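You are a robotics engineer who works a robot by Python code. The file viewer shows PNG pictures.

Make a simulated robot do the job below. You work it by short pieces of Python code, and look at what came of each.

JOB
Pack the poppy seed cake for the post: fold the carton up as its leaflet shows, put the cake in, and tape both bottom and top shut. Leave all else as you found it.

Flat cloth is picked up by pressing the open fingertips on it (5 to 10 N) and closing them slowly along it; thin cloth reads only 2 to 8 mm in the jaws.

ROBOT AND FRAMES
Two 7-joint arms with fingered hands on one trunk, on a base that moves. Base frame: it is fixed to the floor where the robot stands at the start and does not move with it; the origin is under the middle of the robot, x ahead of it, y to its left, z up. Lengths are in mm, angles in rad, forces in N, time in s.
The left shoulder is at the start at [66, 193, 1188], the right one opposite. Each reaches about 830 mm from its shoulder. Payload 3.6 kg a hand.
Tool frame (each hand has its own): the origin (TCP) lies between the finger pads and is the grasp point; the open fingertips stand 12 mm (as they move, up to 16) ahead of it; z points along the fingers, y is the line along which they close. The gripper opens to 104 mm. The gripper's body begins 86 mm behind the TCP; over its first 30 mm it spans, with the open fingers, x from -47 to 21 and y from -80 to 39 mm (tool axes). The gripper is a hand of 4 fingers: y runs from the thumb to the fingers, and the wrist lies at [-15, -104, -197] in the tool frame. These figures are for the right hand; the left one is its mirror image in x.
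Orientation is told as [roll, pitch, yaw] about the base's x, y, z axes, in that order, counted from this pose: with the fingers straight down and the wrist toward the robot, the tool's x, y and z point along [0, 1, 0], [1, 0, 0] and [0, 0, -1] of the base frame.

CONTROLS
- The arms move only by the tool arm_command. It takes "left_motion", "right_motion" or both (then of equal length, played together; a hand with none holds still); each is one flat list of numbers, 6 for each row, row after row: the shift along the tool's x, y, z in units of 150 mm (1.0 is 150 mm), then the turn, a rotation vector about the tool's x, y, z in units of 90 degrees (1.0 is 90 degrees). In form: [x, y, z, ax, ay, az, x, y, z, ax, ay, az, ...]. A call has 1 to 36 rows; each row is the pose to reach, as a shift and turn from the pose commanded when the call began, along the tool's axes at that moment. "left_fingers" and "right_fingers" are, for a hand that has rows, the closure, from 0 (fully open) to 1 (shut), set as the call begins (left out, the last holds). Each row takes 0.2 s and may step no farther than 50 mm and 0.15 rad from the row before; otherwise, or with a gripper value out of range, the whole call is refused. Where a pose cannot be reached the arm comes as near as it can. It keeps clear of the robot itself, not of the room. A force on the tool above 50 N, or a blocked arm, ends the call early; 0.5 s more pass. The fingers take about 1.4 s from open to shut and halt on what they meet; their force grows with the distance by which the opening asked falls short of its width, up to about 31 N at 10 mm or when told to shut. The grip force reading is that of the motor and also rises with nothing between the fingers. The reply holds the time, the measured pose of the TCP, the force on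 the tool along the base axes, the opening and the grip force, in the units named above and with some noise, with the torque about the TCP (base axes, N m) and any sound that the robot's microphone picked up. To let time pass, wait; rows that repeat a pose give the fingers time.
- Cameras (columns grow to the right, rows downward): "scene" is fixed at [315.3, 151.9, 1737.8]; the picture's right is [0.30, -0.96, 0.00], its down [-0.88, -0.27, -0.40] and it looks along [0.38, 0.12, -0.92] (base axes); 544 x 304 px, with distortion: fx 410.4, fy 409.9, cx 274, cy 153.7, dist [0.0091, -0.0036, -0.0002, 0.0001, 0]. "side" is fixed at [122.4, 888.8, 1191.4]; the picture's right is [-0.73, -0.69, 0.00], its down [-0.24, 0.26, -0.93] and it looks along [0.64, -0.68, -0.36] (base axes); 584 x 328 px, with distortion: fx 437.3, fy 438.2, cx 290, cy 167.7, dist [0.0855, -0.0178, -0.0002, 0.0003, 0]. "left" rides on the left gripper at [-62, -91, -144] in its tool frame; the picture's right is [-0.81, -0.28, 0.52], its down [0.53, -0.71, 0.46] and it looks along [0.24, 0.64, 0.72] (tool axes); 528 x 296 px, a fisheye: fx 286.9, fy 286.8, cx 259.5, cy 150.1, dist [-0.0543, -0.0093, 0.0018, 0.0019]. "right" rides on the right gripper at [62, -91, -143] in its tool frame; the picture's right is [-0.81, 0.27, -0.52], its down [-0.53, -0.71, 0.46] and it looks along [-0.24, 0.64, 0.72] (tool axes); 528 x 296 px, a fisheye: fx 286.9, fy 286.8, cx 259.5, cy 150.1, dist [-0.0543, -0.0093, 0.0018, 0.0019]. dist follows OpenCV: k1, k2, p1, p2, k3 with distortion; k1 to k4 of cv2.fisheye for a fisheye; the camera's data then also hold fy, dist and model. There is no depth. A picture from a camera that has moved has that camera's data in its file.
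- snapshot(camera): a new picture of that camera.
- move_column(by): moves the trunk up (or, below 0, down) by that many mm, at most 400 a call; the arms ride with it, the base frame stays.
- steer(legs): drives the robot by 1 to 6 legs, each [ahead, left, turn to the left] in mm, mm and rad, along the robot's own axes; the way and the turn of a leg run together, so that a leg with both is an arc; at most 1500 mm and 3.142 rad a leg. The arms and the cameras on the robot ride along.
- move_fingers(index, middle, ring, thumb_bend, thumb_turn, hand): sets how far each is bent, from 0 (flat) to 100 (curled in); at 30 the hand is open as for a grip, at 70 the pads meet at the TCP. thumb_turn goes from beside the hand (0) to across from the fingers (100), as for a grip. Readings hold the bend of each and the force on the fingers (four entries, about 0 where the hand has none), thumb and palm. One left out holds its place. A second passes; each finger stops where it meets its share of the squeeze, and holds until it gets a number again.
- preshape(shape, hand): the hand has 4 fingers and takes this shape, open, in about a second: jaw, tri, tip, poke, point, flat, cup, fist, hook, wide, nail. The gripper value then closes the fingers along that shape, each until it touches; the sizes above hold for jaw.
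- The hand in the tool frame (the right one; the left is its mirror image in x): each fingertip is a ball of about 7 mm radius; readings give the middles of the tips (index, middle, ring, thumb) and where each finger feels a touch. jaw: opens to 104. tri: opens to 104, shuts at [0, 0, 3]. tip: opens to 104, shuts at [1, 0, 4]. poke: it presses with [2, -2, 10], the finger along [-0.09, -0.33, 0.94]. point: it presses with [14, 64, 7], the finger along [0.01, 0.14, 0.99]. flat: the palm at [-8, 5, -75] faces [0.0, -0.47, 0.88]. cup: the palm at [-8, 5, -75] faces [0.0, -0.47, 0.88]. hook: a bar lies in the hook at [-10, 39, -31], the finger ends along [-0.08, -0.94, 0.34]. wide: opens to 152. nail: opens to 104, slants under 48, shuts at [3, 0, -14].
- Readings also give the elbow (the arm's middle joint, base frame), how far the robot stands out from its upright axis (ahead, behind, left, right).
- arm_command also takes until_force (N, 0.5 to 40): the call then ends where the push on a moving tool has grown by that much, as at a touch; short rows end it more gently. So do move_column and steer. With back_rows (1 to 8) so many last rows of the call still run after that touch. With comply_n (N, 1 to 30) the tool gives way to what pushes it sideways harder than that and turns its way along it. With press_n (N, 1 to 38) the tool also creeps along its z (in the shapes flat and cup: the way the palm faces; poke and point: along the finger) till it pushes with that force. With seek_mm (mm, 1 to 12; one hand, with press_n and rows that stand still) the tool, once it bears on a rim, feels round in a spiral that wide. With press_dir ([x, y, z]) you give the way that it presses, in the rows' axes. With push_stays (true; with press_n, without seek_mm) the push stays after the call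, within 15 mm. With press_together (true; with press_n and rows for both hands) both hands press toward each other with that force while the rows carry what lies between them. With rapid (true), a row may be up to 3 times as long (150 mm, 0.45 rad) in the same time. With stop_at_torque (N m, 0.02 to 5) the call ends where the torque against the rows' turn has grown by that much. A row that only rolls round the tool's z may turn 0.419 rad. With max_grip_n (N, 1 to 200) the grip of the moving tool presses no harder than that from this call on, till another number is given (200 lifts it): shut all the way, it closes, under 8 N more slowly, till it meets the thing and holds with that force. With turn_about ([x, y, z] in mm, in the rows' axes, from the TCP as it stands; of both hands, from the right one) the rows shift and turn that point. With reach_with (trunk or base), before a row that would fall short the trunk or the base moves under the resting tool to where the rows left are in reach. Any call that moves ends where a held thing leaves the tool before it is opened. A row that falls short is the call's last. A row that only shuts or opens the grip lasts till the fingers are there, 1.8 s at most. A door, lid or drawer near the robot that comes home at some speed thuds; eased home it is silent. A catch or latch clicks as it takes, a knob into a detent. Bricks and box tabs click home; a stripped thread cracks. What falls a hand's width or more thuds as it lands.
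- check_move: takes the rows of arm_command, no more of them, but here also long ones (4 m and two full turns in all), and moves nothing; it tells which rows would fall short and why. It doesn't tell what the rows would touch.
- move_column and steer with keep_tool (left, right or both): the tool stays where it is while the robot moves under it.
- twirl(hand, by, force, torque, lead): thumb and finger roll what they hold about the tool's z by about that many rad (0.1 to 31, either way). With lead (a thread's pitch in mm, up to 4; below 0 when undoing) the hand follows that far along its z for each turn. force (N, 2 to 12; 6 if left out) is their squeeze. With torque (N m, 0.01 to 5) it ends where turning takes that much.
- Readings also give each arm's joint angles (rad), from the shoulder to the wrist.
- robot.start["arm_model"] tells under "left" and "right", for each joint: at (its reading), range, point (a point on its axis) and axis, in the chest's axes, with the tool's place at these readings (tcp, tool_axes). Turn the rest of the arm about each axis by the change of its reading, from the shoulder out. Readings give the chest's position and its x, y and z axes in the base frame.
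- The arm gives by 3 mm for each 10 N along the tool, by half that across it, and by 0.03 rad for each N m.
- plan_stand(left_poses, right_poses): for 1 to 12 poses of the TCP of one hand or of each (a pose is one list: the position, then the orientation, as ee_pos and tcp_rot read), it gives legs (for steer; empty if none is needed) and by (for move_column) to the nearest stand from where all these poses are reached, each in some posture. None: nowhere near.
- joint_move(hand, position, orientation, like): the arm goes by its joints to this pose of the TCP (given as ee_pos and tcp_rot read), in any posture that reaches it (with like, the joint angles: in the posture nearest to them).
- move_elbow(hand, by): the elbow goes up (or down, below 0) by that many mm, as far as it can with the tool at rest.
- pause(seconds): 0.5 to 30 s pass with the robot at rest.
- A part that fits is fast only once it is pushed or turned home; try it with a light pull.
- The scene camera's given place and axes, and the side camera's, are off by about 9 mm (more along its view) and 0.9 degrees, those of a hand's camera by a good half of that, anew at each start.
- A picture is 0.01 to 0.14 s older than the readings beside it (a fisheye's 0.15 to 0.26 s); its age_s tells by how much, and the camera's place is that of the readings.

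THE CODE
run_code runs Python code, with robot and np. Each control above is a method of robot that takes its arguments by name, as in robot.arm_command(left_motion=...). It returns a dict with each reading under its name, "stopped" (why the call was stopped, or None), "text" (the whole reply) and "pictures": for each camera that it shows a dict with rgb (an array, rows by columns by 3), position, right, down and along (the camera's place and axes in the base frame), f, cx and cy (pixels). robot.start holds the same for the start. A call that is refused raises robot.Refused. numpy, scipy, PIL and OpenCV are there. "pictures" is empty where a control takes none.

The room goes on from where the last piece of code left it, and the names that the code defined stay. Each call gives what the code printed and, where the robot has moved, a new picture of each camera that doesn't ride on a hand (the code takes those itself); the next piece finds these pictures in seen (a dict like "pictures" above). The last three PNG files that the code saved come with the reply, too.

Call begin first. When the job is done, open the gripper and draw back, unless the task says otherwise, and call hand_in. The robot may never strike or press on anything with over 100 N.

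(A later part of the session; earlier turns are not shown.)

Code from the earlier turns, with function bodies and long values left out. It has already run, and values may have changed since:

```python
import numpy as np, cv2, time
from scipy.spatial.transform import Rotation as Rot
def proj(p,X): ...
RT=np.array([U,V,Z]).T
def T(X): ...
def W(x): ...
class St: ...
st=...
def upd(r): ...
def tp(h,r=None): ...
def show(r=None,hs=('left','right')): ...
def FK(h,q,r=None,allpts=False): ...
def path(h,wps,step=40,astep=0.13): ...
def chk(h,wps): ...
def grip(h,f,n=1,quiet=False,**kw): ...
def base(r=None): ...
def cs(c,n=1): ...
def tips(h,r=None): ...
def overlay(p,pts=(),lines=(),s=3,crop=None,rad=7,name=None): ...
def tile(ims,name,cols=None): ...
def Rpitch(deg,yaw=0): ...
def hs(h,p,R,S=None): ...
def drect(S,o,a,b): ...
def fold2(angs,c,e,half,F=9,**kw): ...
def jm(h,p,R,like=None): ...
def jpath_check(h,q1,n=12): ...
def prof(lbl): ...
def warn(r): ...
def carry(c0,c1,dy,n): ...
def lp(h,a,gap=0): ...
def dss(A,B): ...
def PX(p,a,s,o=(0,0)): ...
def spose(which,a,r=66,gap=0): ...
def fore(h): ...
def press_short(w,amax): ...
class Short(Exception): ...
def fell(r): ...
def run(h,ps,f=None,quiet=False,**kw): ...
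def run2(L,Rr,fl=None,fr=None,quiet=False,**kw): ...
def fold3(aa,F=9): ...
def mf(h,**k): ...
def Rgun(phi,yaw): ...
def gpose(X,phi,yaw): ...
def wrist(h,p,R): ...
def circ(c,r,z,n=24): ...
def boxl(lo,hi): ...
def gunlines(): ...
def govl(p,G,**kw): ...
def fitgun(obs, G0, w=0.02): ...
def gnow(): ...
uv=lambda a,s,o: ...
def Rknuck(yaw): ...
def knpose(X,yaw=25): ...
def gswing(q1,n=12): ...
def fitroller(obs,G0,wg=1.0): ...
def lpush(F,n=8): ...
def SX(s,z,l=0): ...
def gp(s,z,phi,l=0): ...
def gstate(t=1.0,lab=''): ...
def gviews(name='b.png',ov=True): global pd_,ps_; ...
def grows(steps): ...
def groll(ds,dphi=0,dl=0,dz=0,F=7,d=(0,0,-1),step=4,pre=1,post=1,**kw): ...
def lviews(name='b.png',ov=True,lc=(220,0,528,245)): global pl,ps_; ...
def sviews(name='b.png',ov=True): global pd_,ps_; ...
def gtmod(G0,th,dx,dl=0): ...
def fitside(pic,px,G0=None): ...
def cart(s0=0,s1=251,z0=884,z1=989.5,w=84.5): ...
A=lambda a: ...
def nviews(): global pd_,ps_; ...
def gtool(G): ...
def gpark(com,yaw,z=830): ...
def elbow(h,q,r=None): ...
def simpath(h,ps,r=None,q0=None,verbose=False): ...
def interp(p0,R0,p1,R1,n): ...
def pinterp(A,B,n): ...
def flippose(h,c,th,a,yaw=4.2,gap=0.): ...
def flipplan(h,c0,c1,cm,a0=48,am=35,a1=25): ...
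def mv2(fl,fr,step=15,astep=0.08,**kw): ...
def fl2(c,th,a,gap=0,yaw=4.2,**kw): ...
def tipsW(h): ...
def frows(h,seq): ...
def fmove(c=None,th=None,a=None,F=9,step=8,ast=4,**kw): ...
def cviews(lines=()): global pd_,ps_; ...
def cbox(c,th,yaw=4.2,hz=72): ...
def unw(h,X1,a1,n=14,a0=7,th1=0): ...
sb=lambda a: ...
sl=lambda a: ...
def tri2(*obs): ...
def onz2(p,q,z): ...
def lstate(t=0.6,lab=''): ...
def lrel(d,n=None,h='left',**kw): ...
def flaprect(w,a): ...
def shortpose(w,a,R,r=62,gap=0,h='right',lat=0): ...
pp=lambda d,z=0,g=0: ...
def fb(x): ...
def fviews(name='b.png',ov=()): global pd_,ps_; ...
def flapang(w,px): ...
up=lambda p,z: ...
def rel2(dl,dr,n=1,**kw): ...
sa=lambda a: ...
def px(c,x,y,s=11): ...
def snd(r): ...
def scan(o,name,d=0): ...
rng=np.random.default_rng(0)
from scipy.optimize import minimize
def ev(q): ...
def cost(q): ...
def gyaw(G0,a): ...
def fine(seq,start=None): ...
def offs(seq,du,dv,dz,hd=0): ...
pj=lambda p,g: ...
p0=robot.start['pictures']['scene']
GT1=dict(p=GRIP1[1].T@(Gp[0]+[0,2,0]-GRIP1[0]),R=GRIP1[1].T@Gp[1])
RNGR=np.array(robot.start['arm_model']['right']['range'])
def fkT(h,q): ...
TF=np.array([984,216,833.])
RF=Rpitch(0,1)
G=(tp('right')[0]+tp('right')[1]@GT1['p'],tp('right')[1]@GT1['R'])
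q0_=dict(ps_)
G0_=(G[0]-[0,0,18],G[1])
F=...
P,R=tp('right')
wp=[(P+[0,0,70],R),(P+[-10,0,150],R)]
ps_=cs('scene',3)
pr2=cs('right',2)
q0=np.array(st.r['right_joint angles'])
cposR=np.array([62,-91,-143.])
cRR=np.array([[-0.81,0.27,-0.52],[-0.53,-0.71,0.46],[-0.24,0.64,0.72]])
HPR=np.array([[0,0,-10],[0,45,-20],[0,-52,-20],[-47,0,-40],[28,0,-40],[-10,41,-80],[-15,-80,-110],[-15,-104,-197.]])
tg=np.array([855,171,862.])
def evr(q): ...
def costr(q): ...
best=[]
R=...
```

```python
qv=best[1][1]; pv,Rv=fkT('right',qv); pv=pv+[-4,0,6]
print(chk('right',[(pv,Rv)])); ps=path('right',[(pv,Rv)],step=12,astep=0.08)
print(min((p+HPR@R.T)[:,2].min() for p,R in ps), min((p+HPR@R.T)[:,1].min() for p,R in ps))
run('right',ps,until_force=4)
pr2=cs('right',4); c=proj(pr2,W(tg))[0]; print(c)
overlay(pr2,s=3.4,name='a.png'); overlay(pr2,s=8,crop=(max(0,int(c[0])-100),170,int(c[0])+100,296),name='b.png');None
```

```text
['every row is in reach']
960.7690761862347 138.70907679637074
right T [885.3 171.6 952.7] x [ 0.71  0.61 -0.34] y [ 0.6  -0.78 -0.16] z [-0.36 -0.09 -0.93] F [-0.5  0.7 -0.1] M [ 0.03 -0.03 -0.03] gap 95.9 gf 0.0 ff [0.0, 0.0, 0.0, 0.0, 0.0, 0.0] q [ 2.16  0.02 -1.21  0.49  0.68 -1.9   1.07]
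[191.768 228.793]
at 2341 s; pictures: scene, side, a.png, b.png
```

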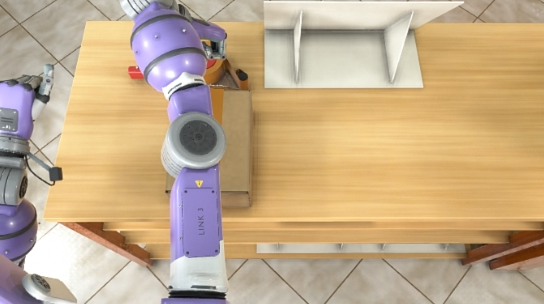

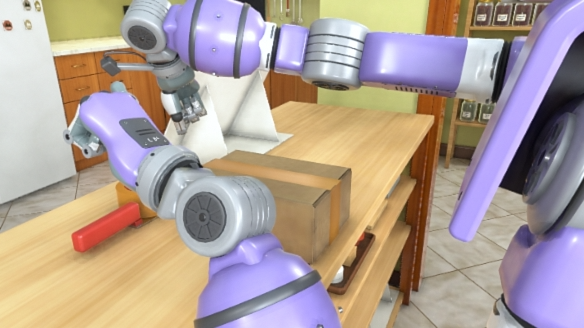

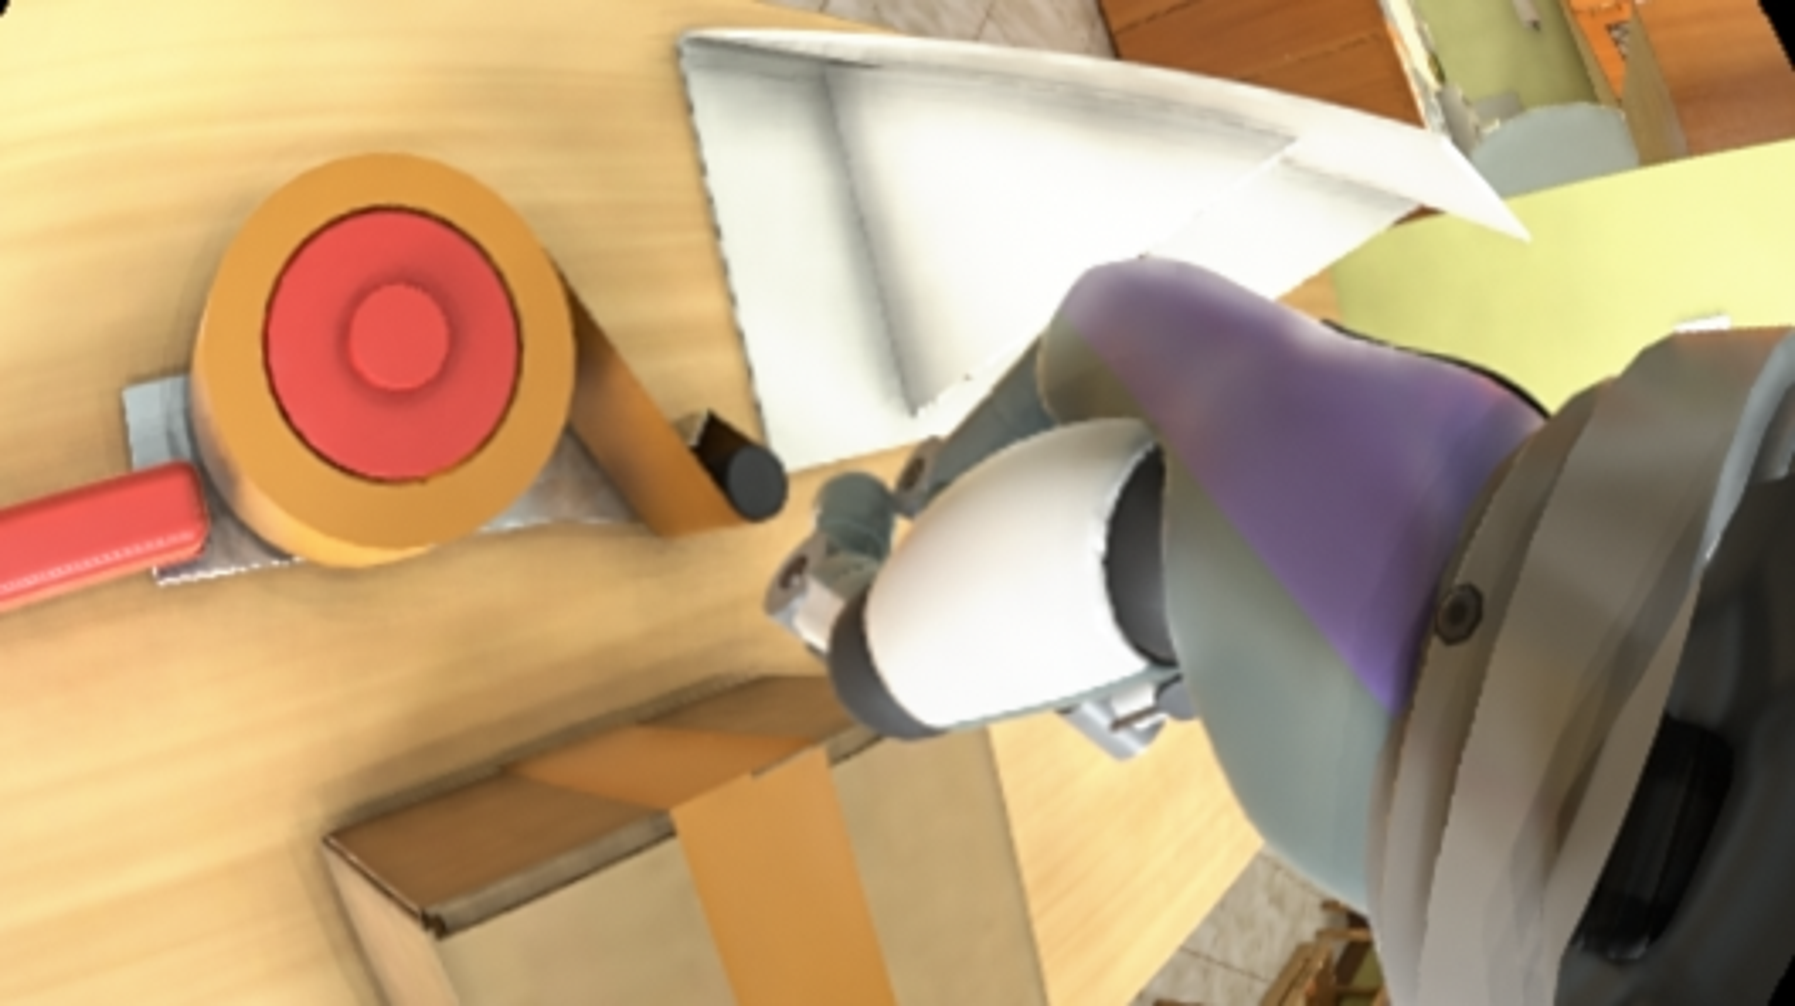

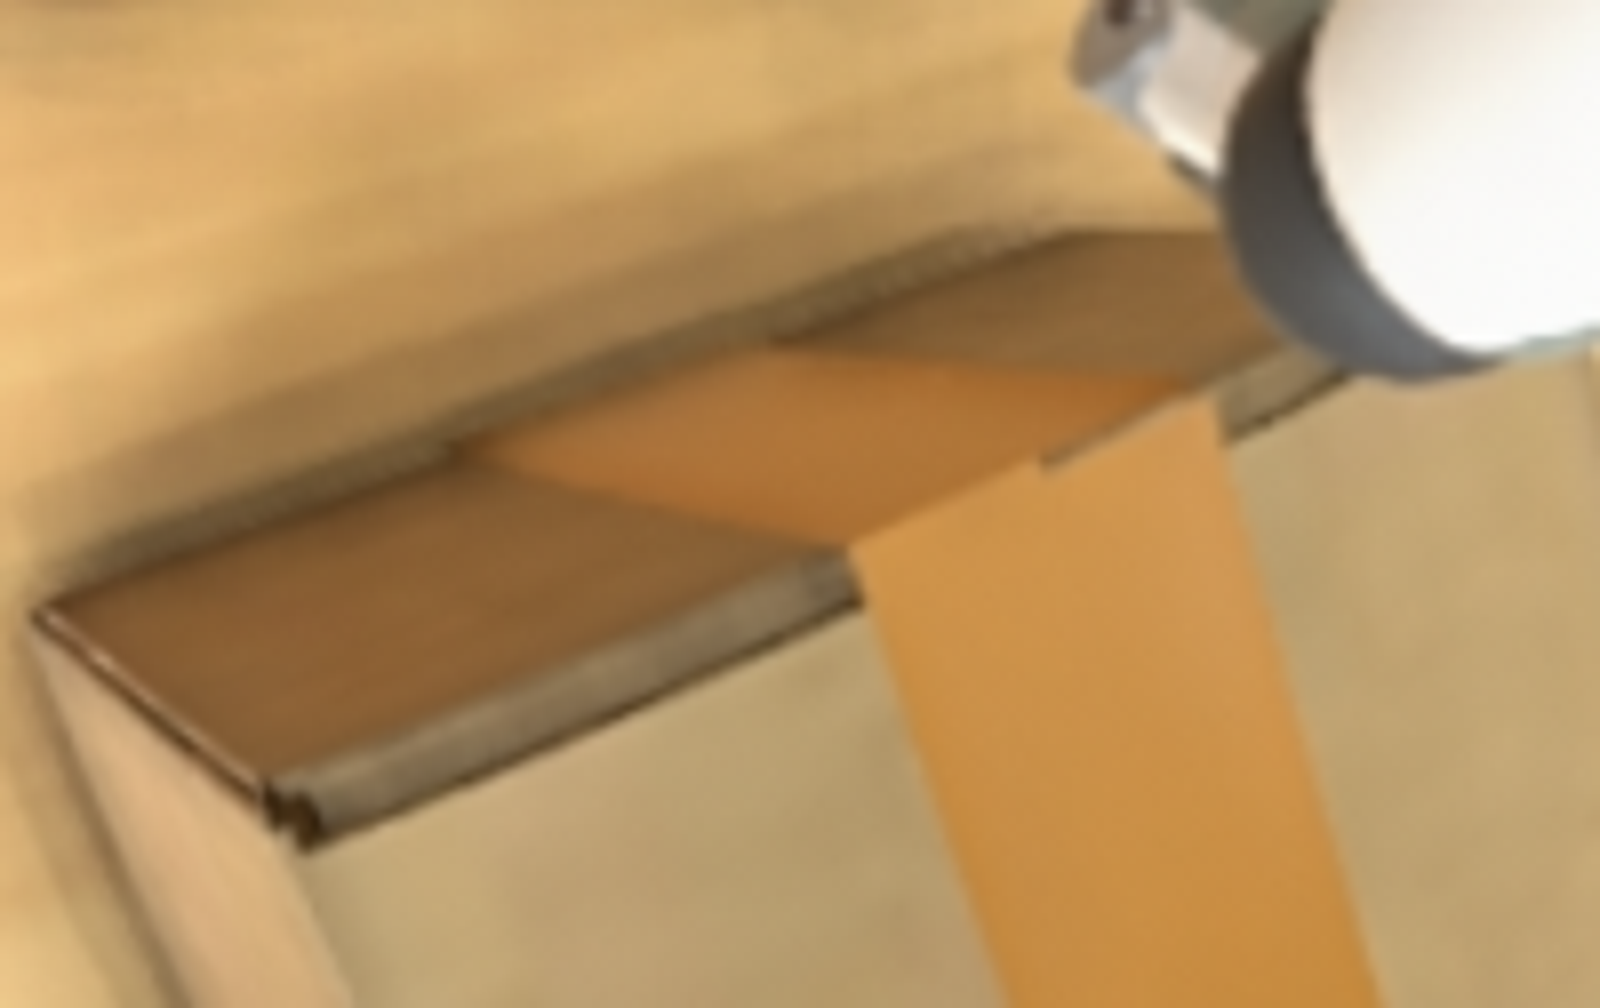

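```python
P,R=tp('right'); wp=[(P+[-10,0,50],R),(np.array([830,150,1080.]),Rpitch(30,10))]; print(chk('right',wp))
run('right',path('right',wp,step=20,astep=0.1),quiet=True)
r=upd(robot.move_column(by=90)); warn(r)
r=upd(robot.steer(legs=[[-330,-120,0]])); warn(r); print(base())
for h in ('left','right'):
    upd(robot.preshape(shape='jaw',hand=h)); grip(h,0,n=3,quiet=True)
show(); upd(robot.pause(seconds=10))
ps_=cs('scene',4); pd_=cs('side',4)
tile([overlay(q0_,s=1.8),overlay(ps_,s=1.8)],'a.png')
tile([overlay(ps_,s=4.4,crop=(110,10,300,220)),overlay(pd_,s=3.3,crop=(60,50,360,290))],'b.png')
```

```text
['every row is in reach']
(array([-109.184,  216.38 ]), 0.0032999999999999696)
left T [ 471.9  367.7 1129.8] x [0.07 0.99 0.14] y [ 0.36 -0.16  0.92] z [ 0.93 -0.01 -0.37] F [-0.3 -0.  -0.6] M [ 0.01 -0.03  0.01] gap 100.0 gf 0.1 ff [0.0, 0.0, 0.0, 0.0, 0.1, 0.0] q [ 0.73  0.19 -0.14  2.28 -0.06 -0.7   0.12]
right T [ 502.2   31.3 1169. ] x [-0.17  0.99 -0.  ] y [0.86 0.15 0.5 ] z [ 0.49  0.08 -0.87] F [ 0.1 -0.1 -0.3] M [-0.01  0.01 -0.03] gap 98.1 gf 0.0 ff [0.1, 0.0, 0.1, 0.1, 0.0, 0.1] q [ 1.62  0.83 -0.66  1.98  0.75 -1.32  0.66]
at 2367 s; pictures: scene, side, a.png, b.png
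```

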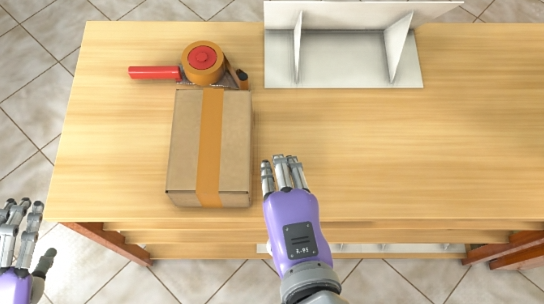

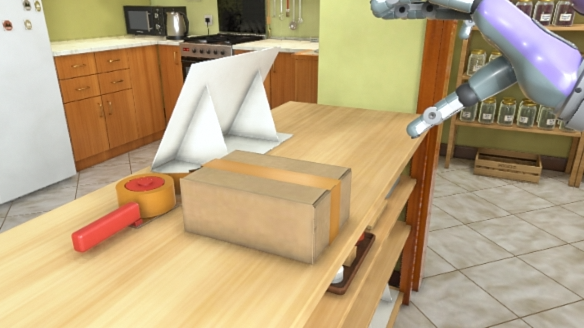

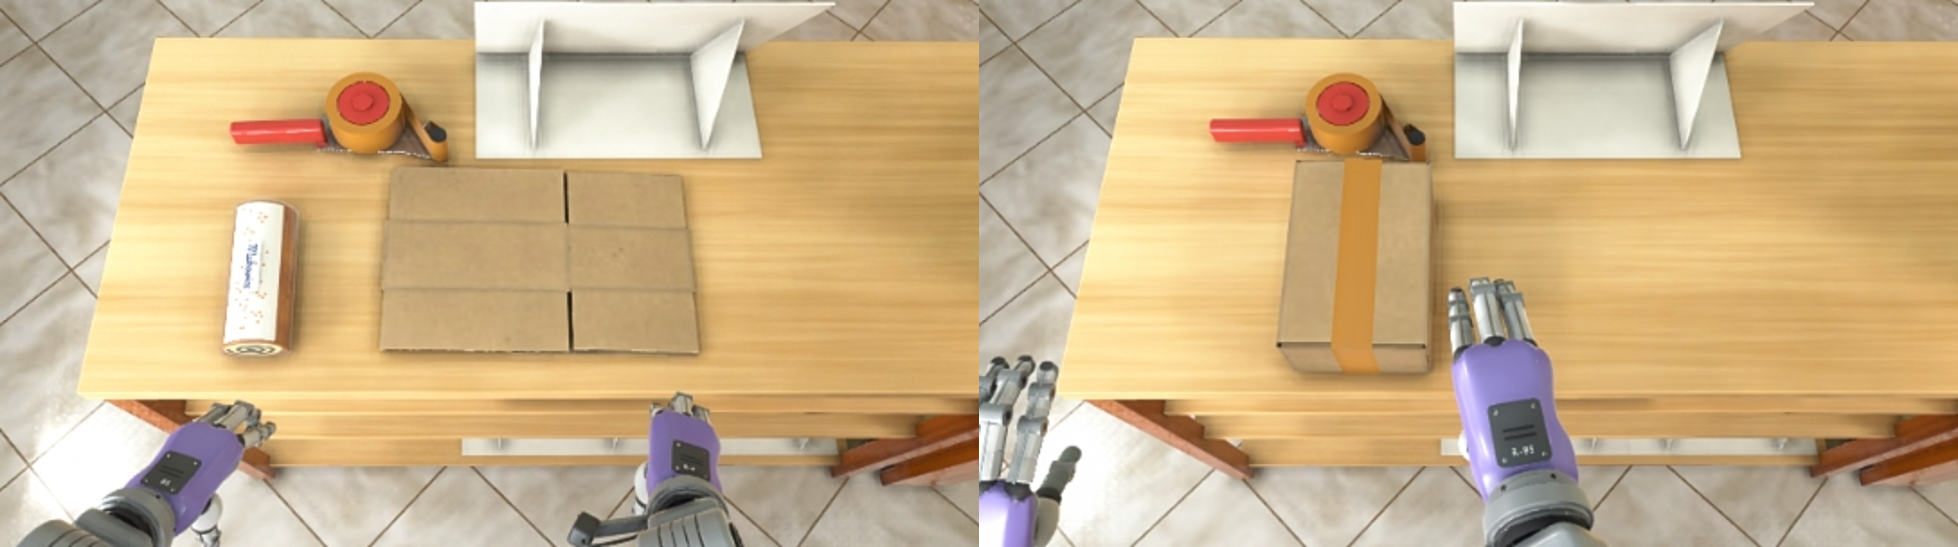

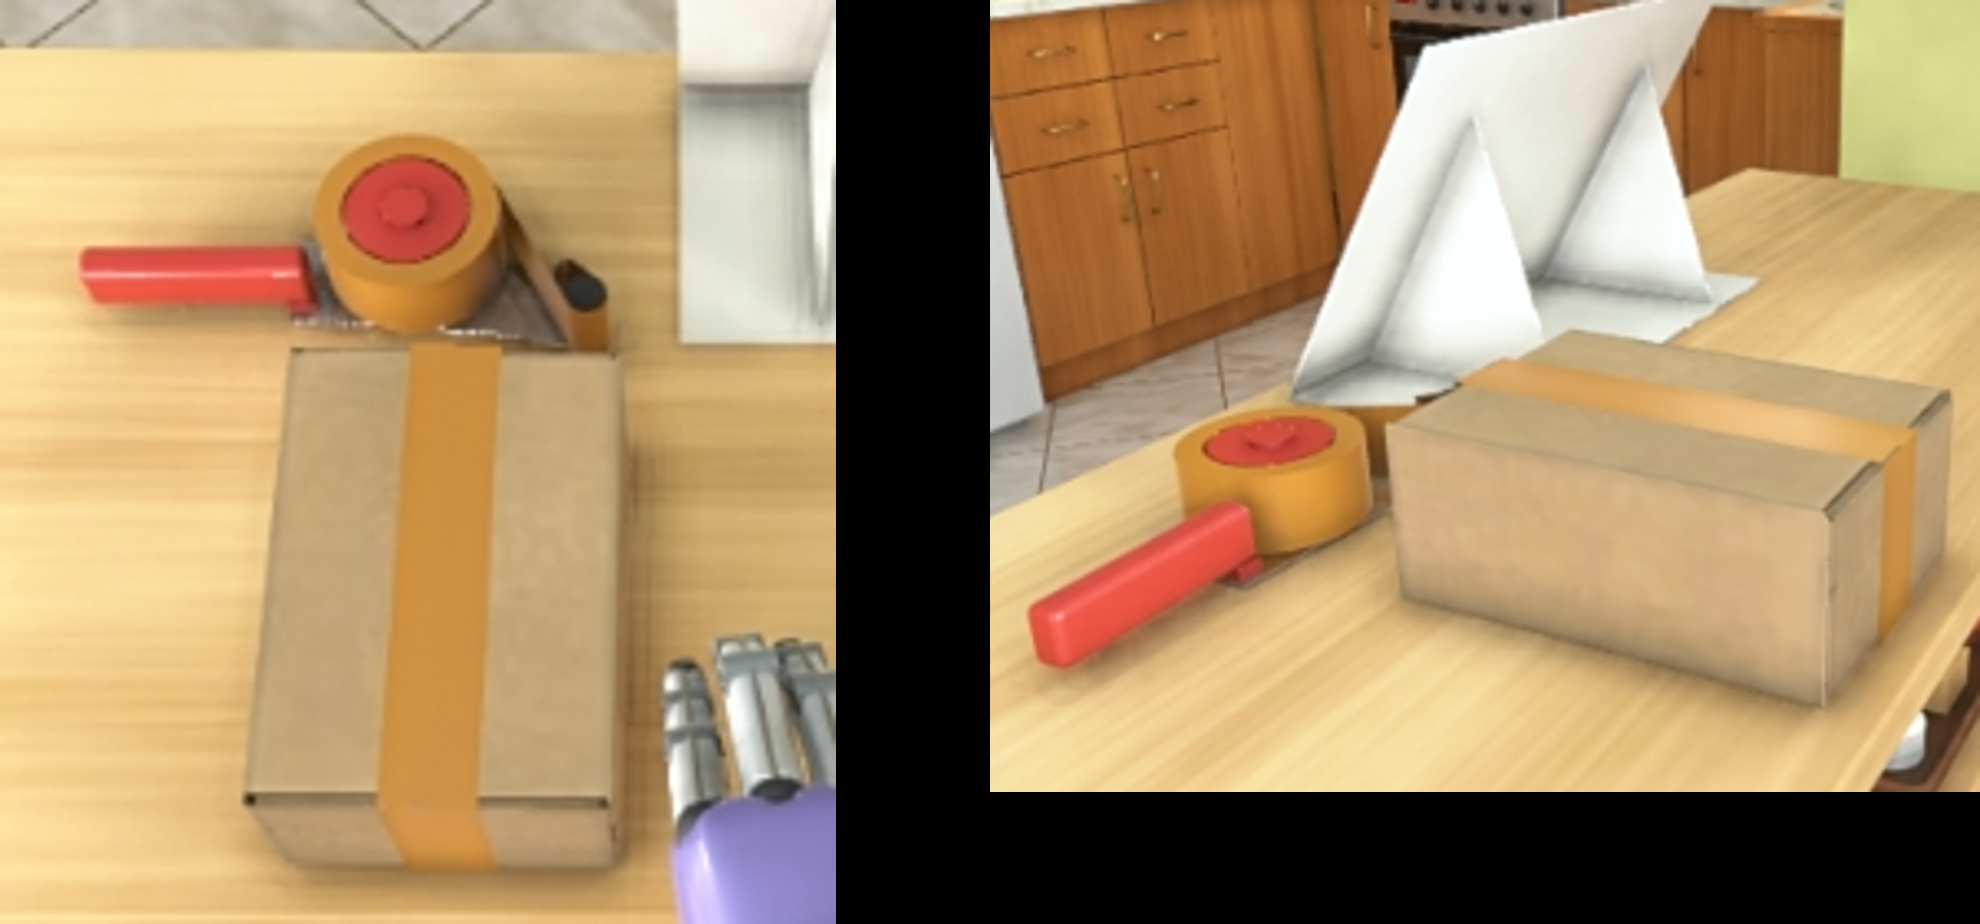

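```python
s0_=dict(pd_); s0_['rgb']=robot.start['pictures']['side']['rgb']
tile([overlay(s0_,s=3.3,crop=(284,0,584,328)),overlay(pd_,s=3.3,crop=(284,0,584,328))],'a.png')
```

```text
at 2367 s; pictures: a.png
```

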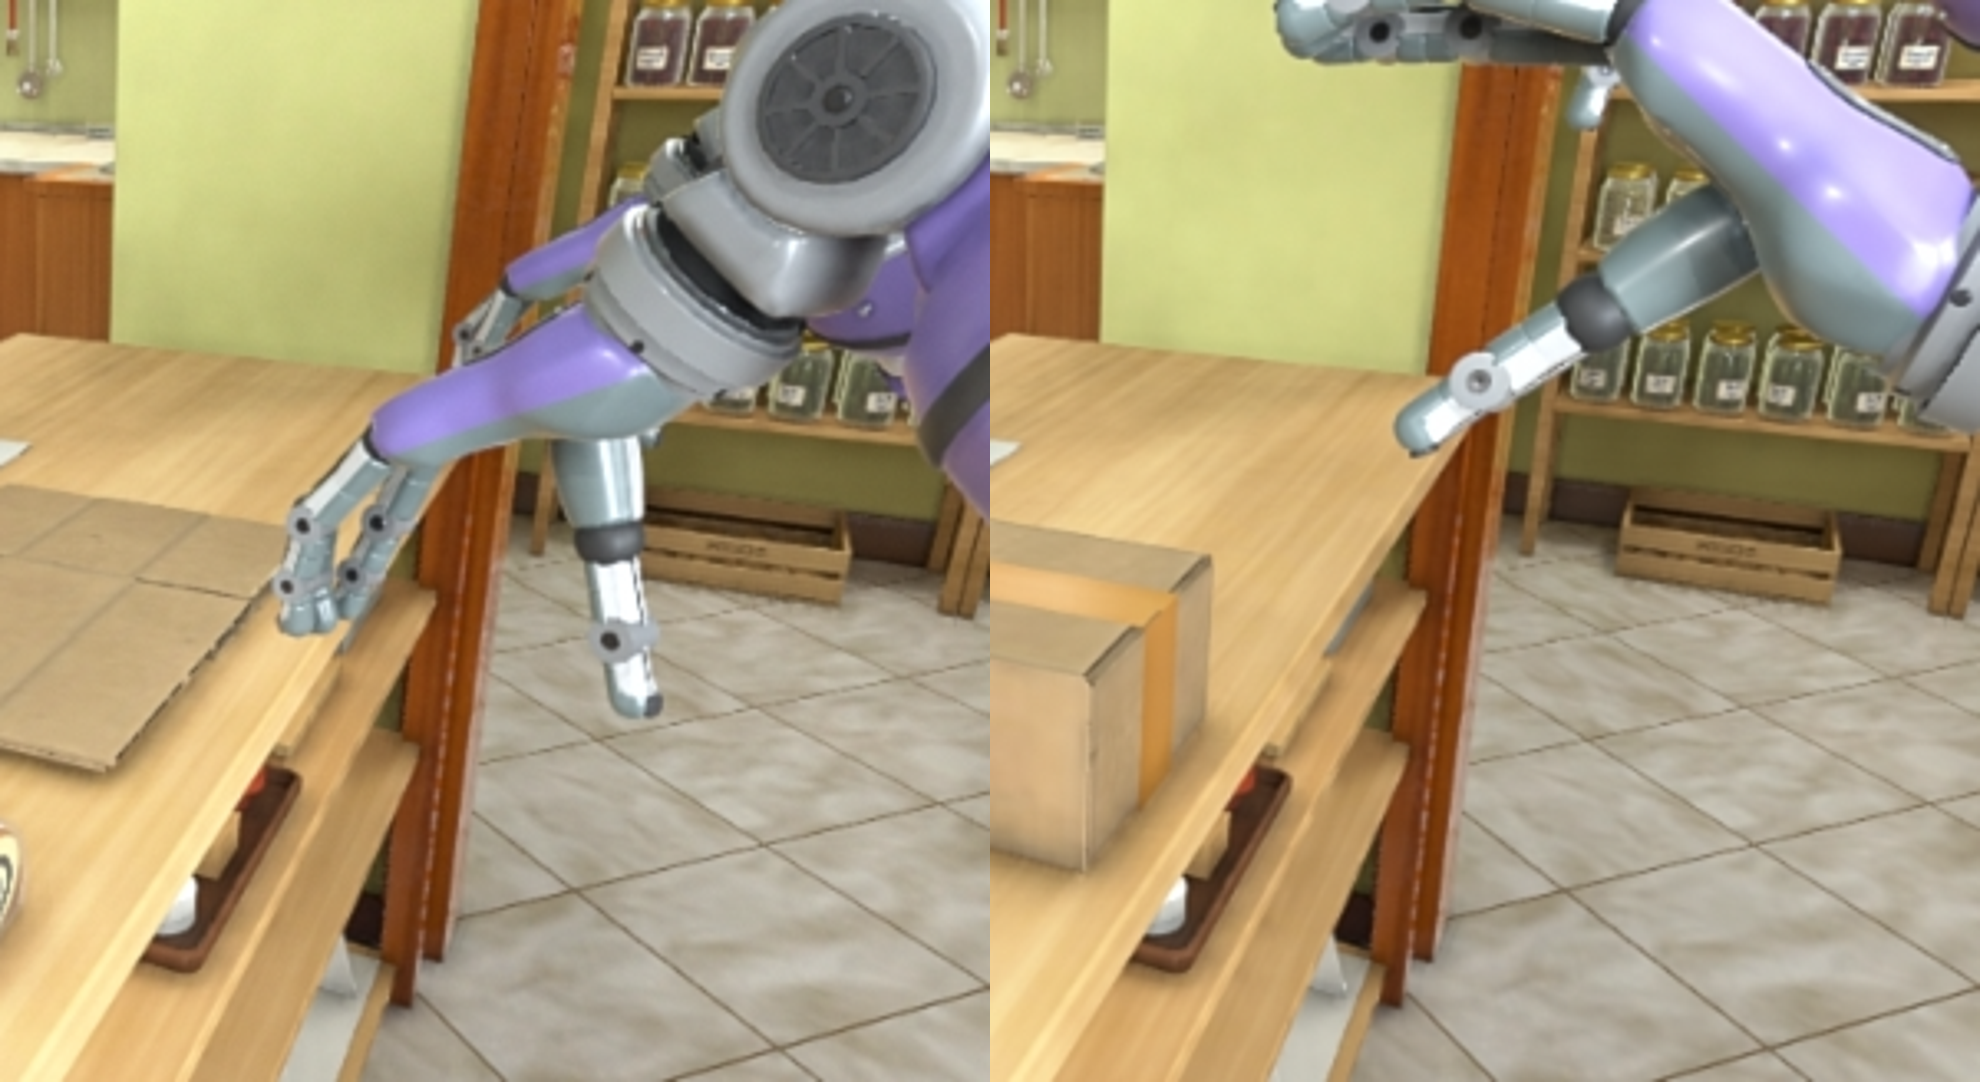

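Request:
hand_in()

```text
Handed in.
```

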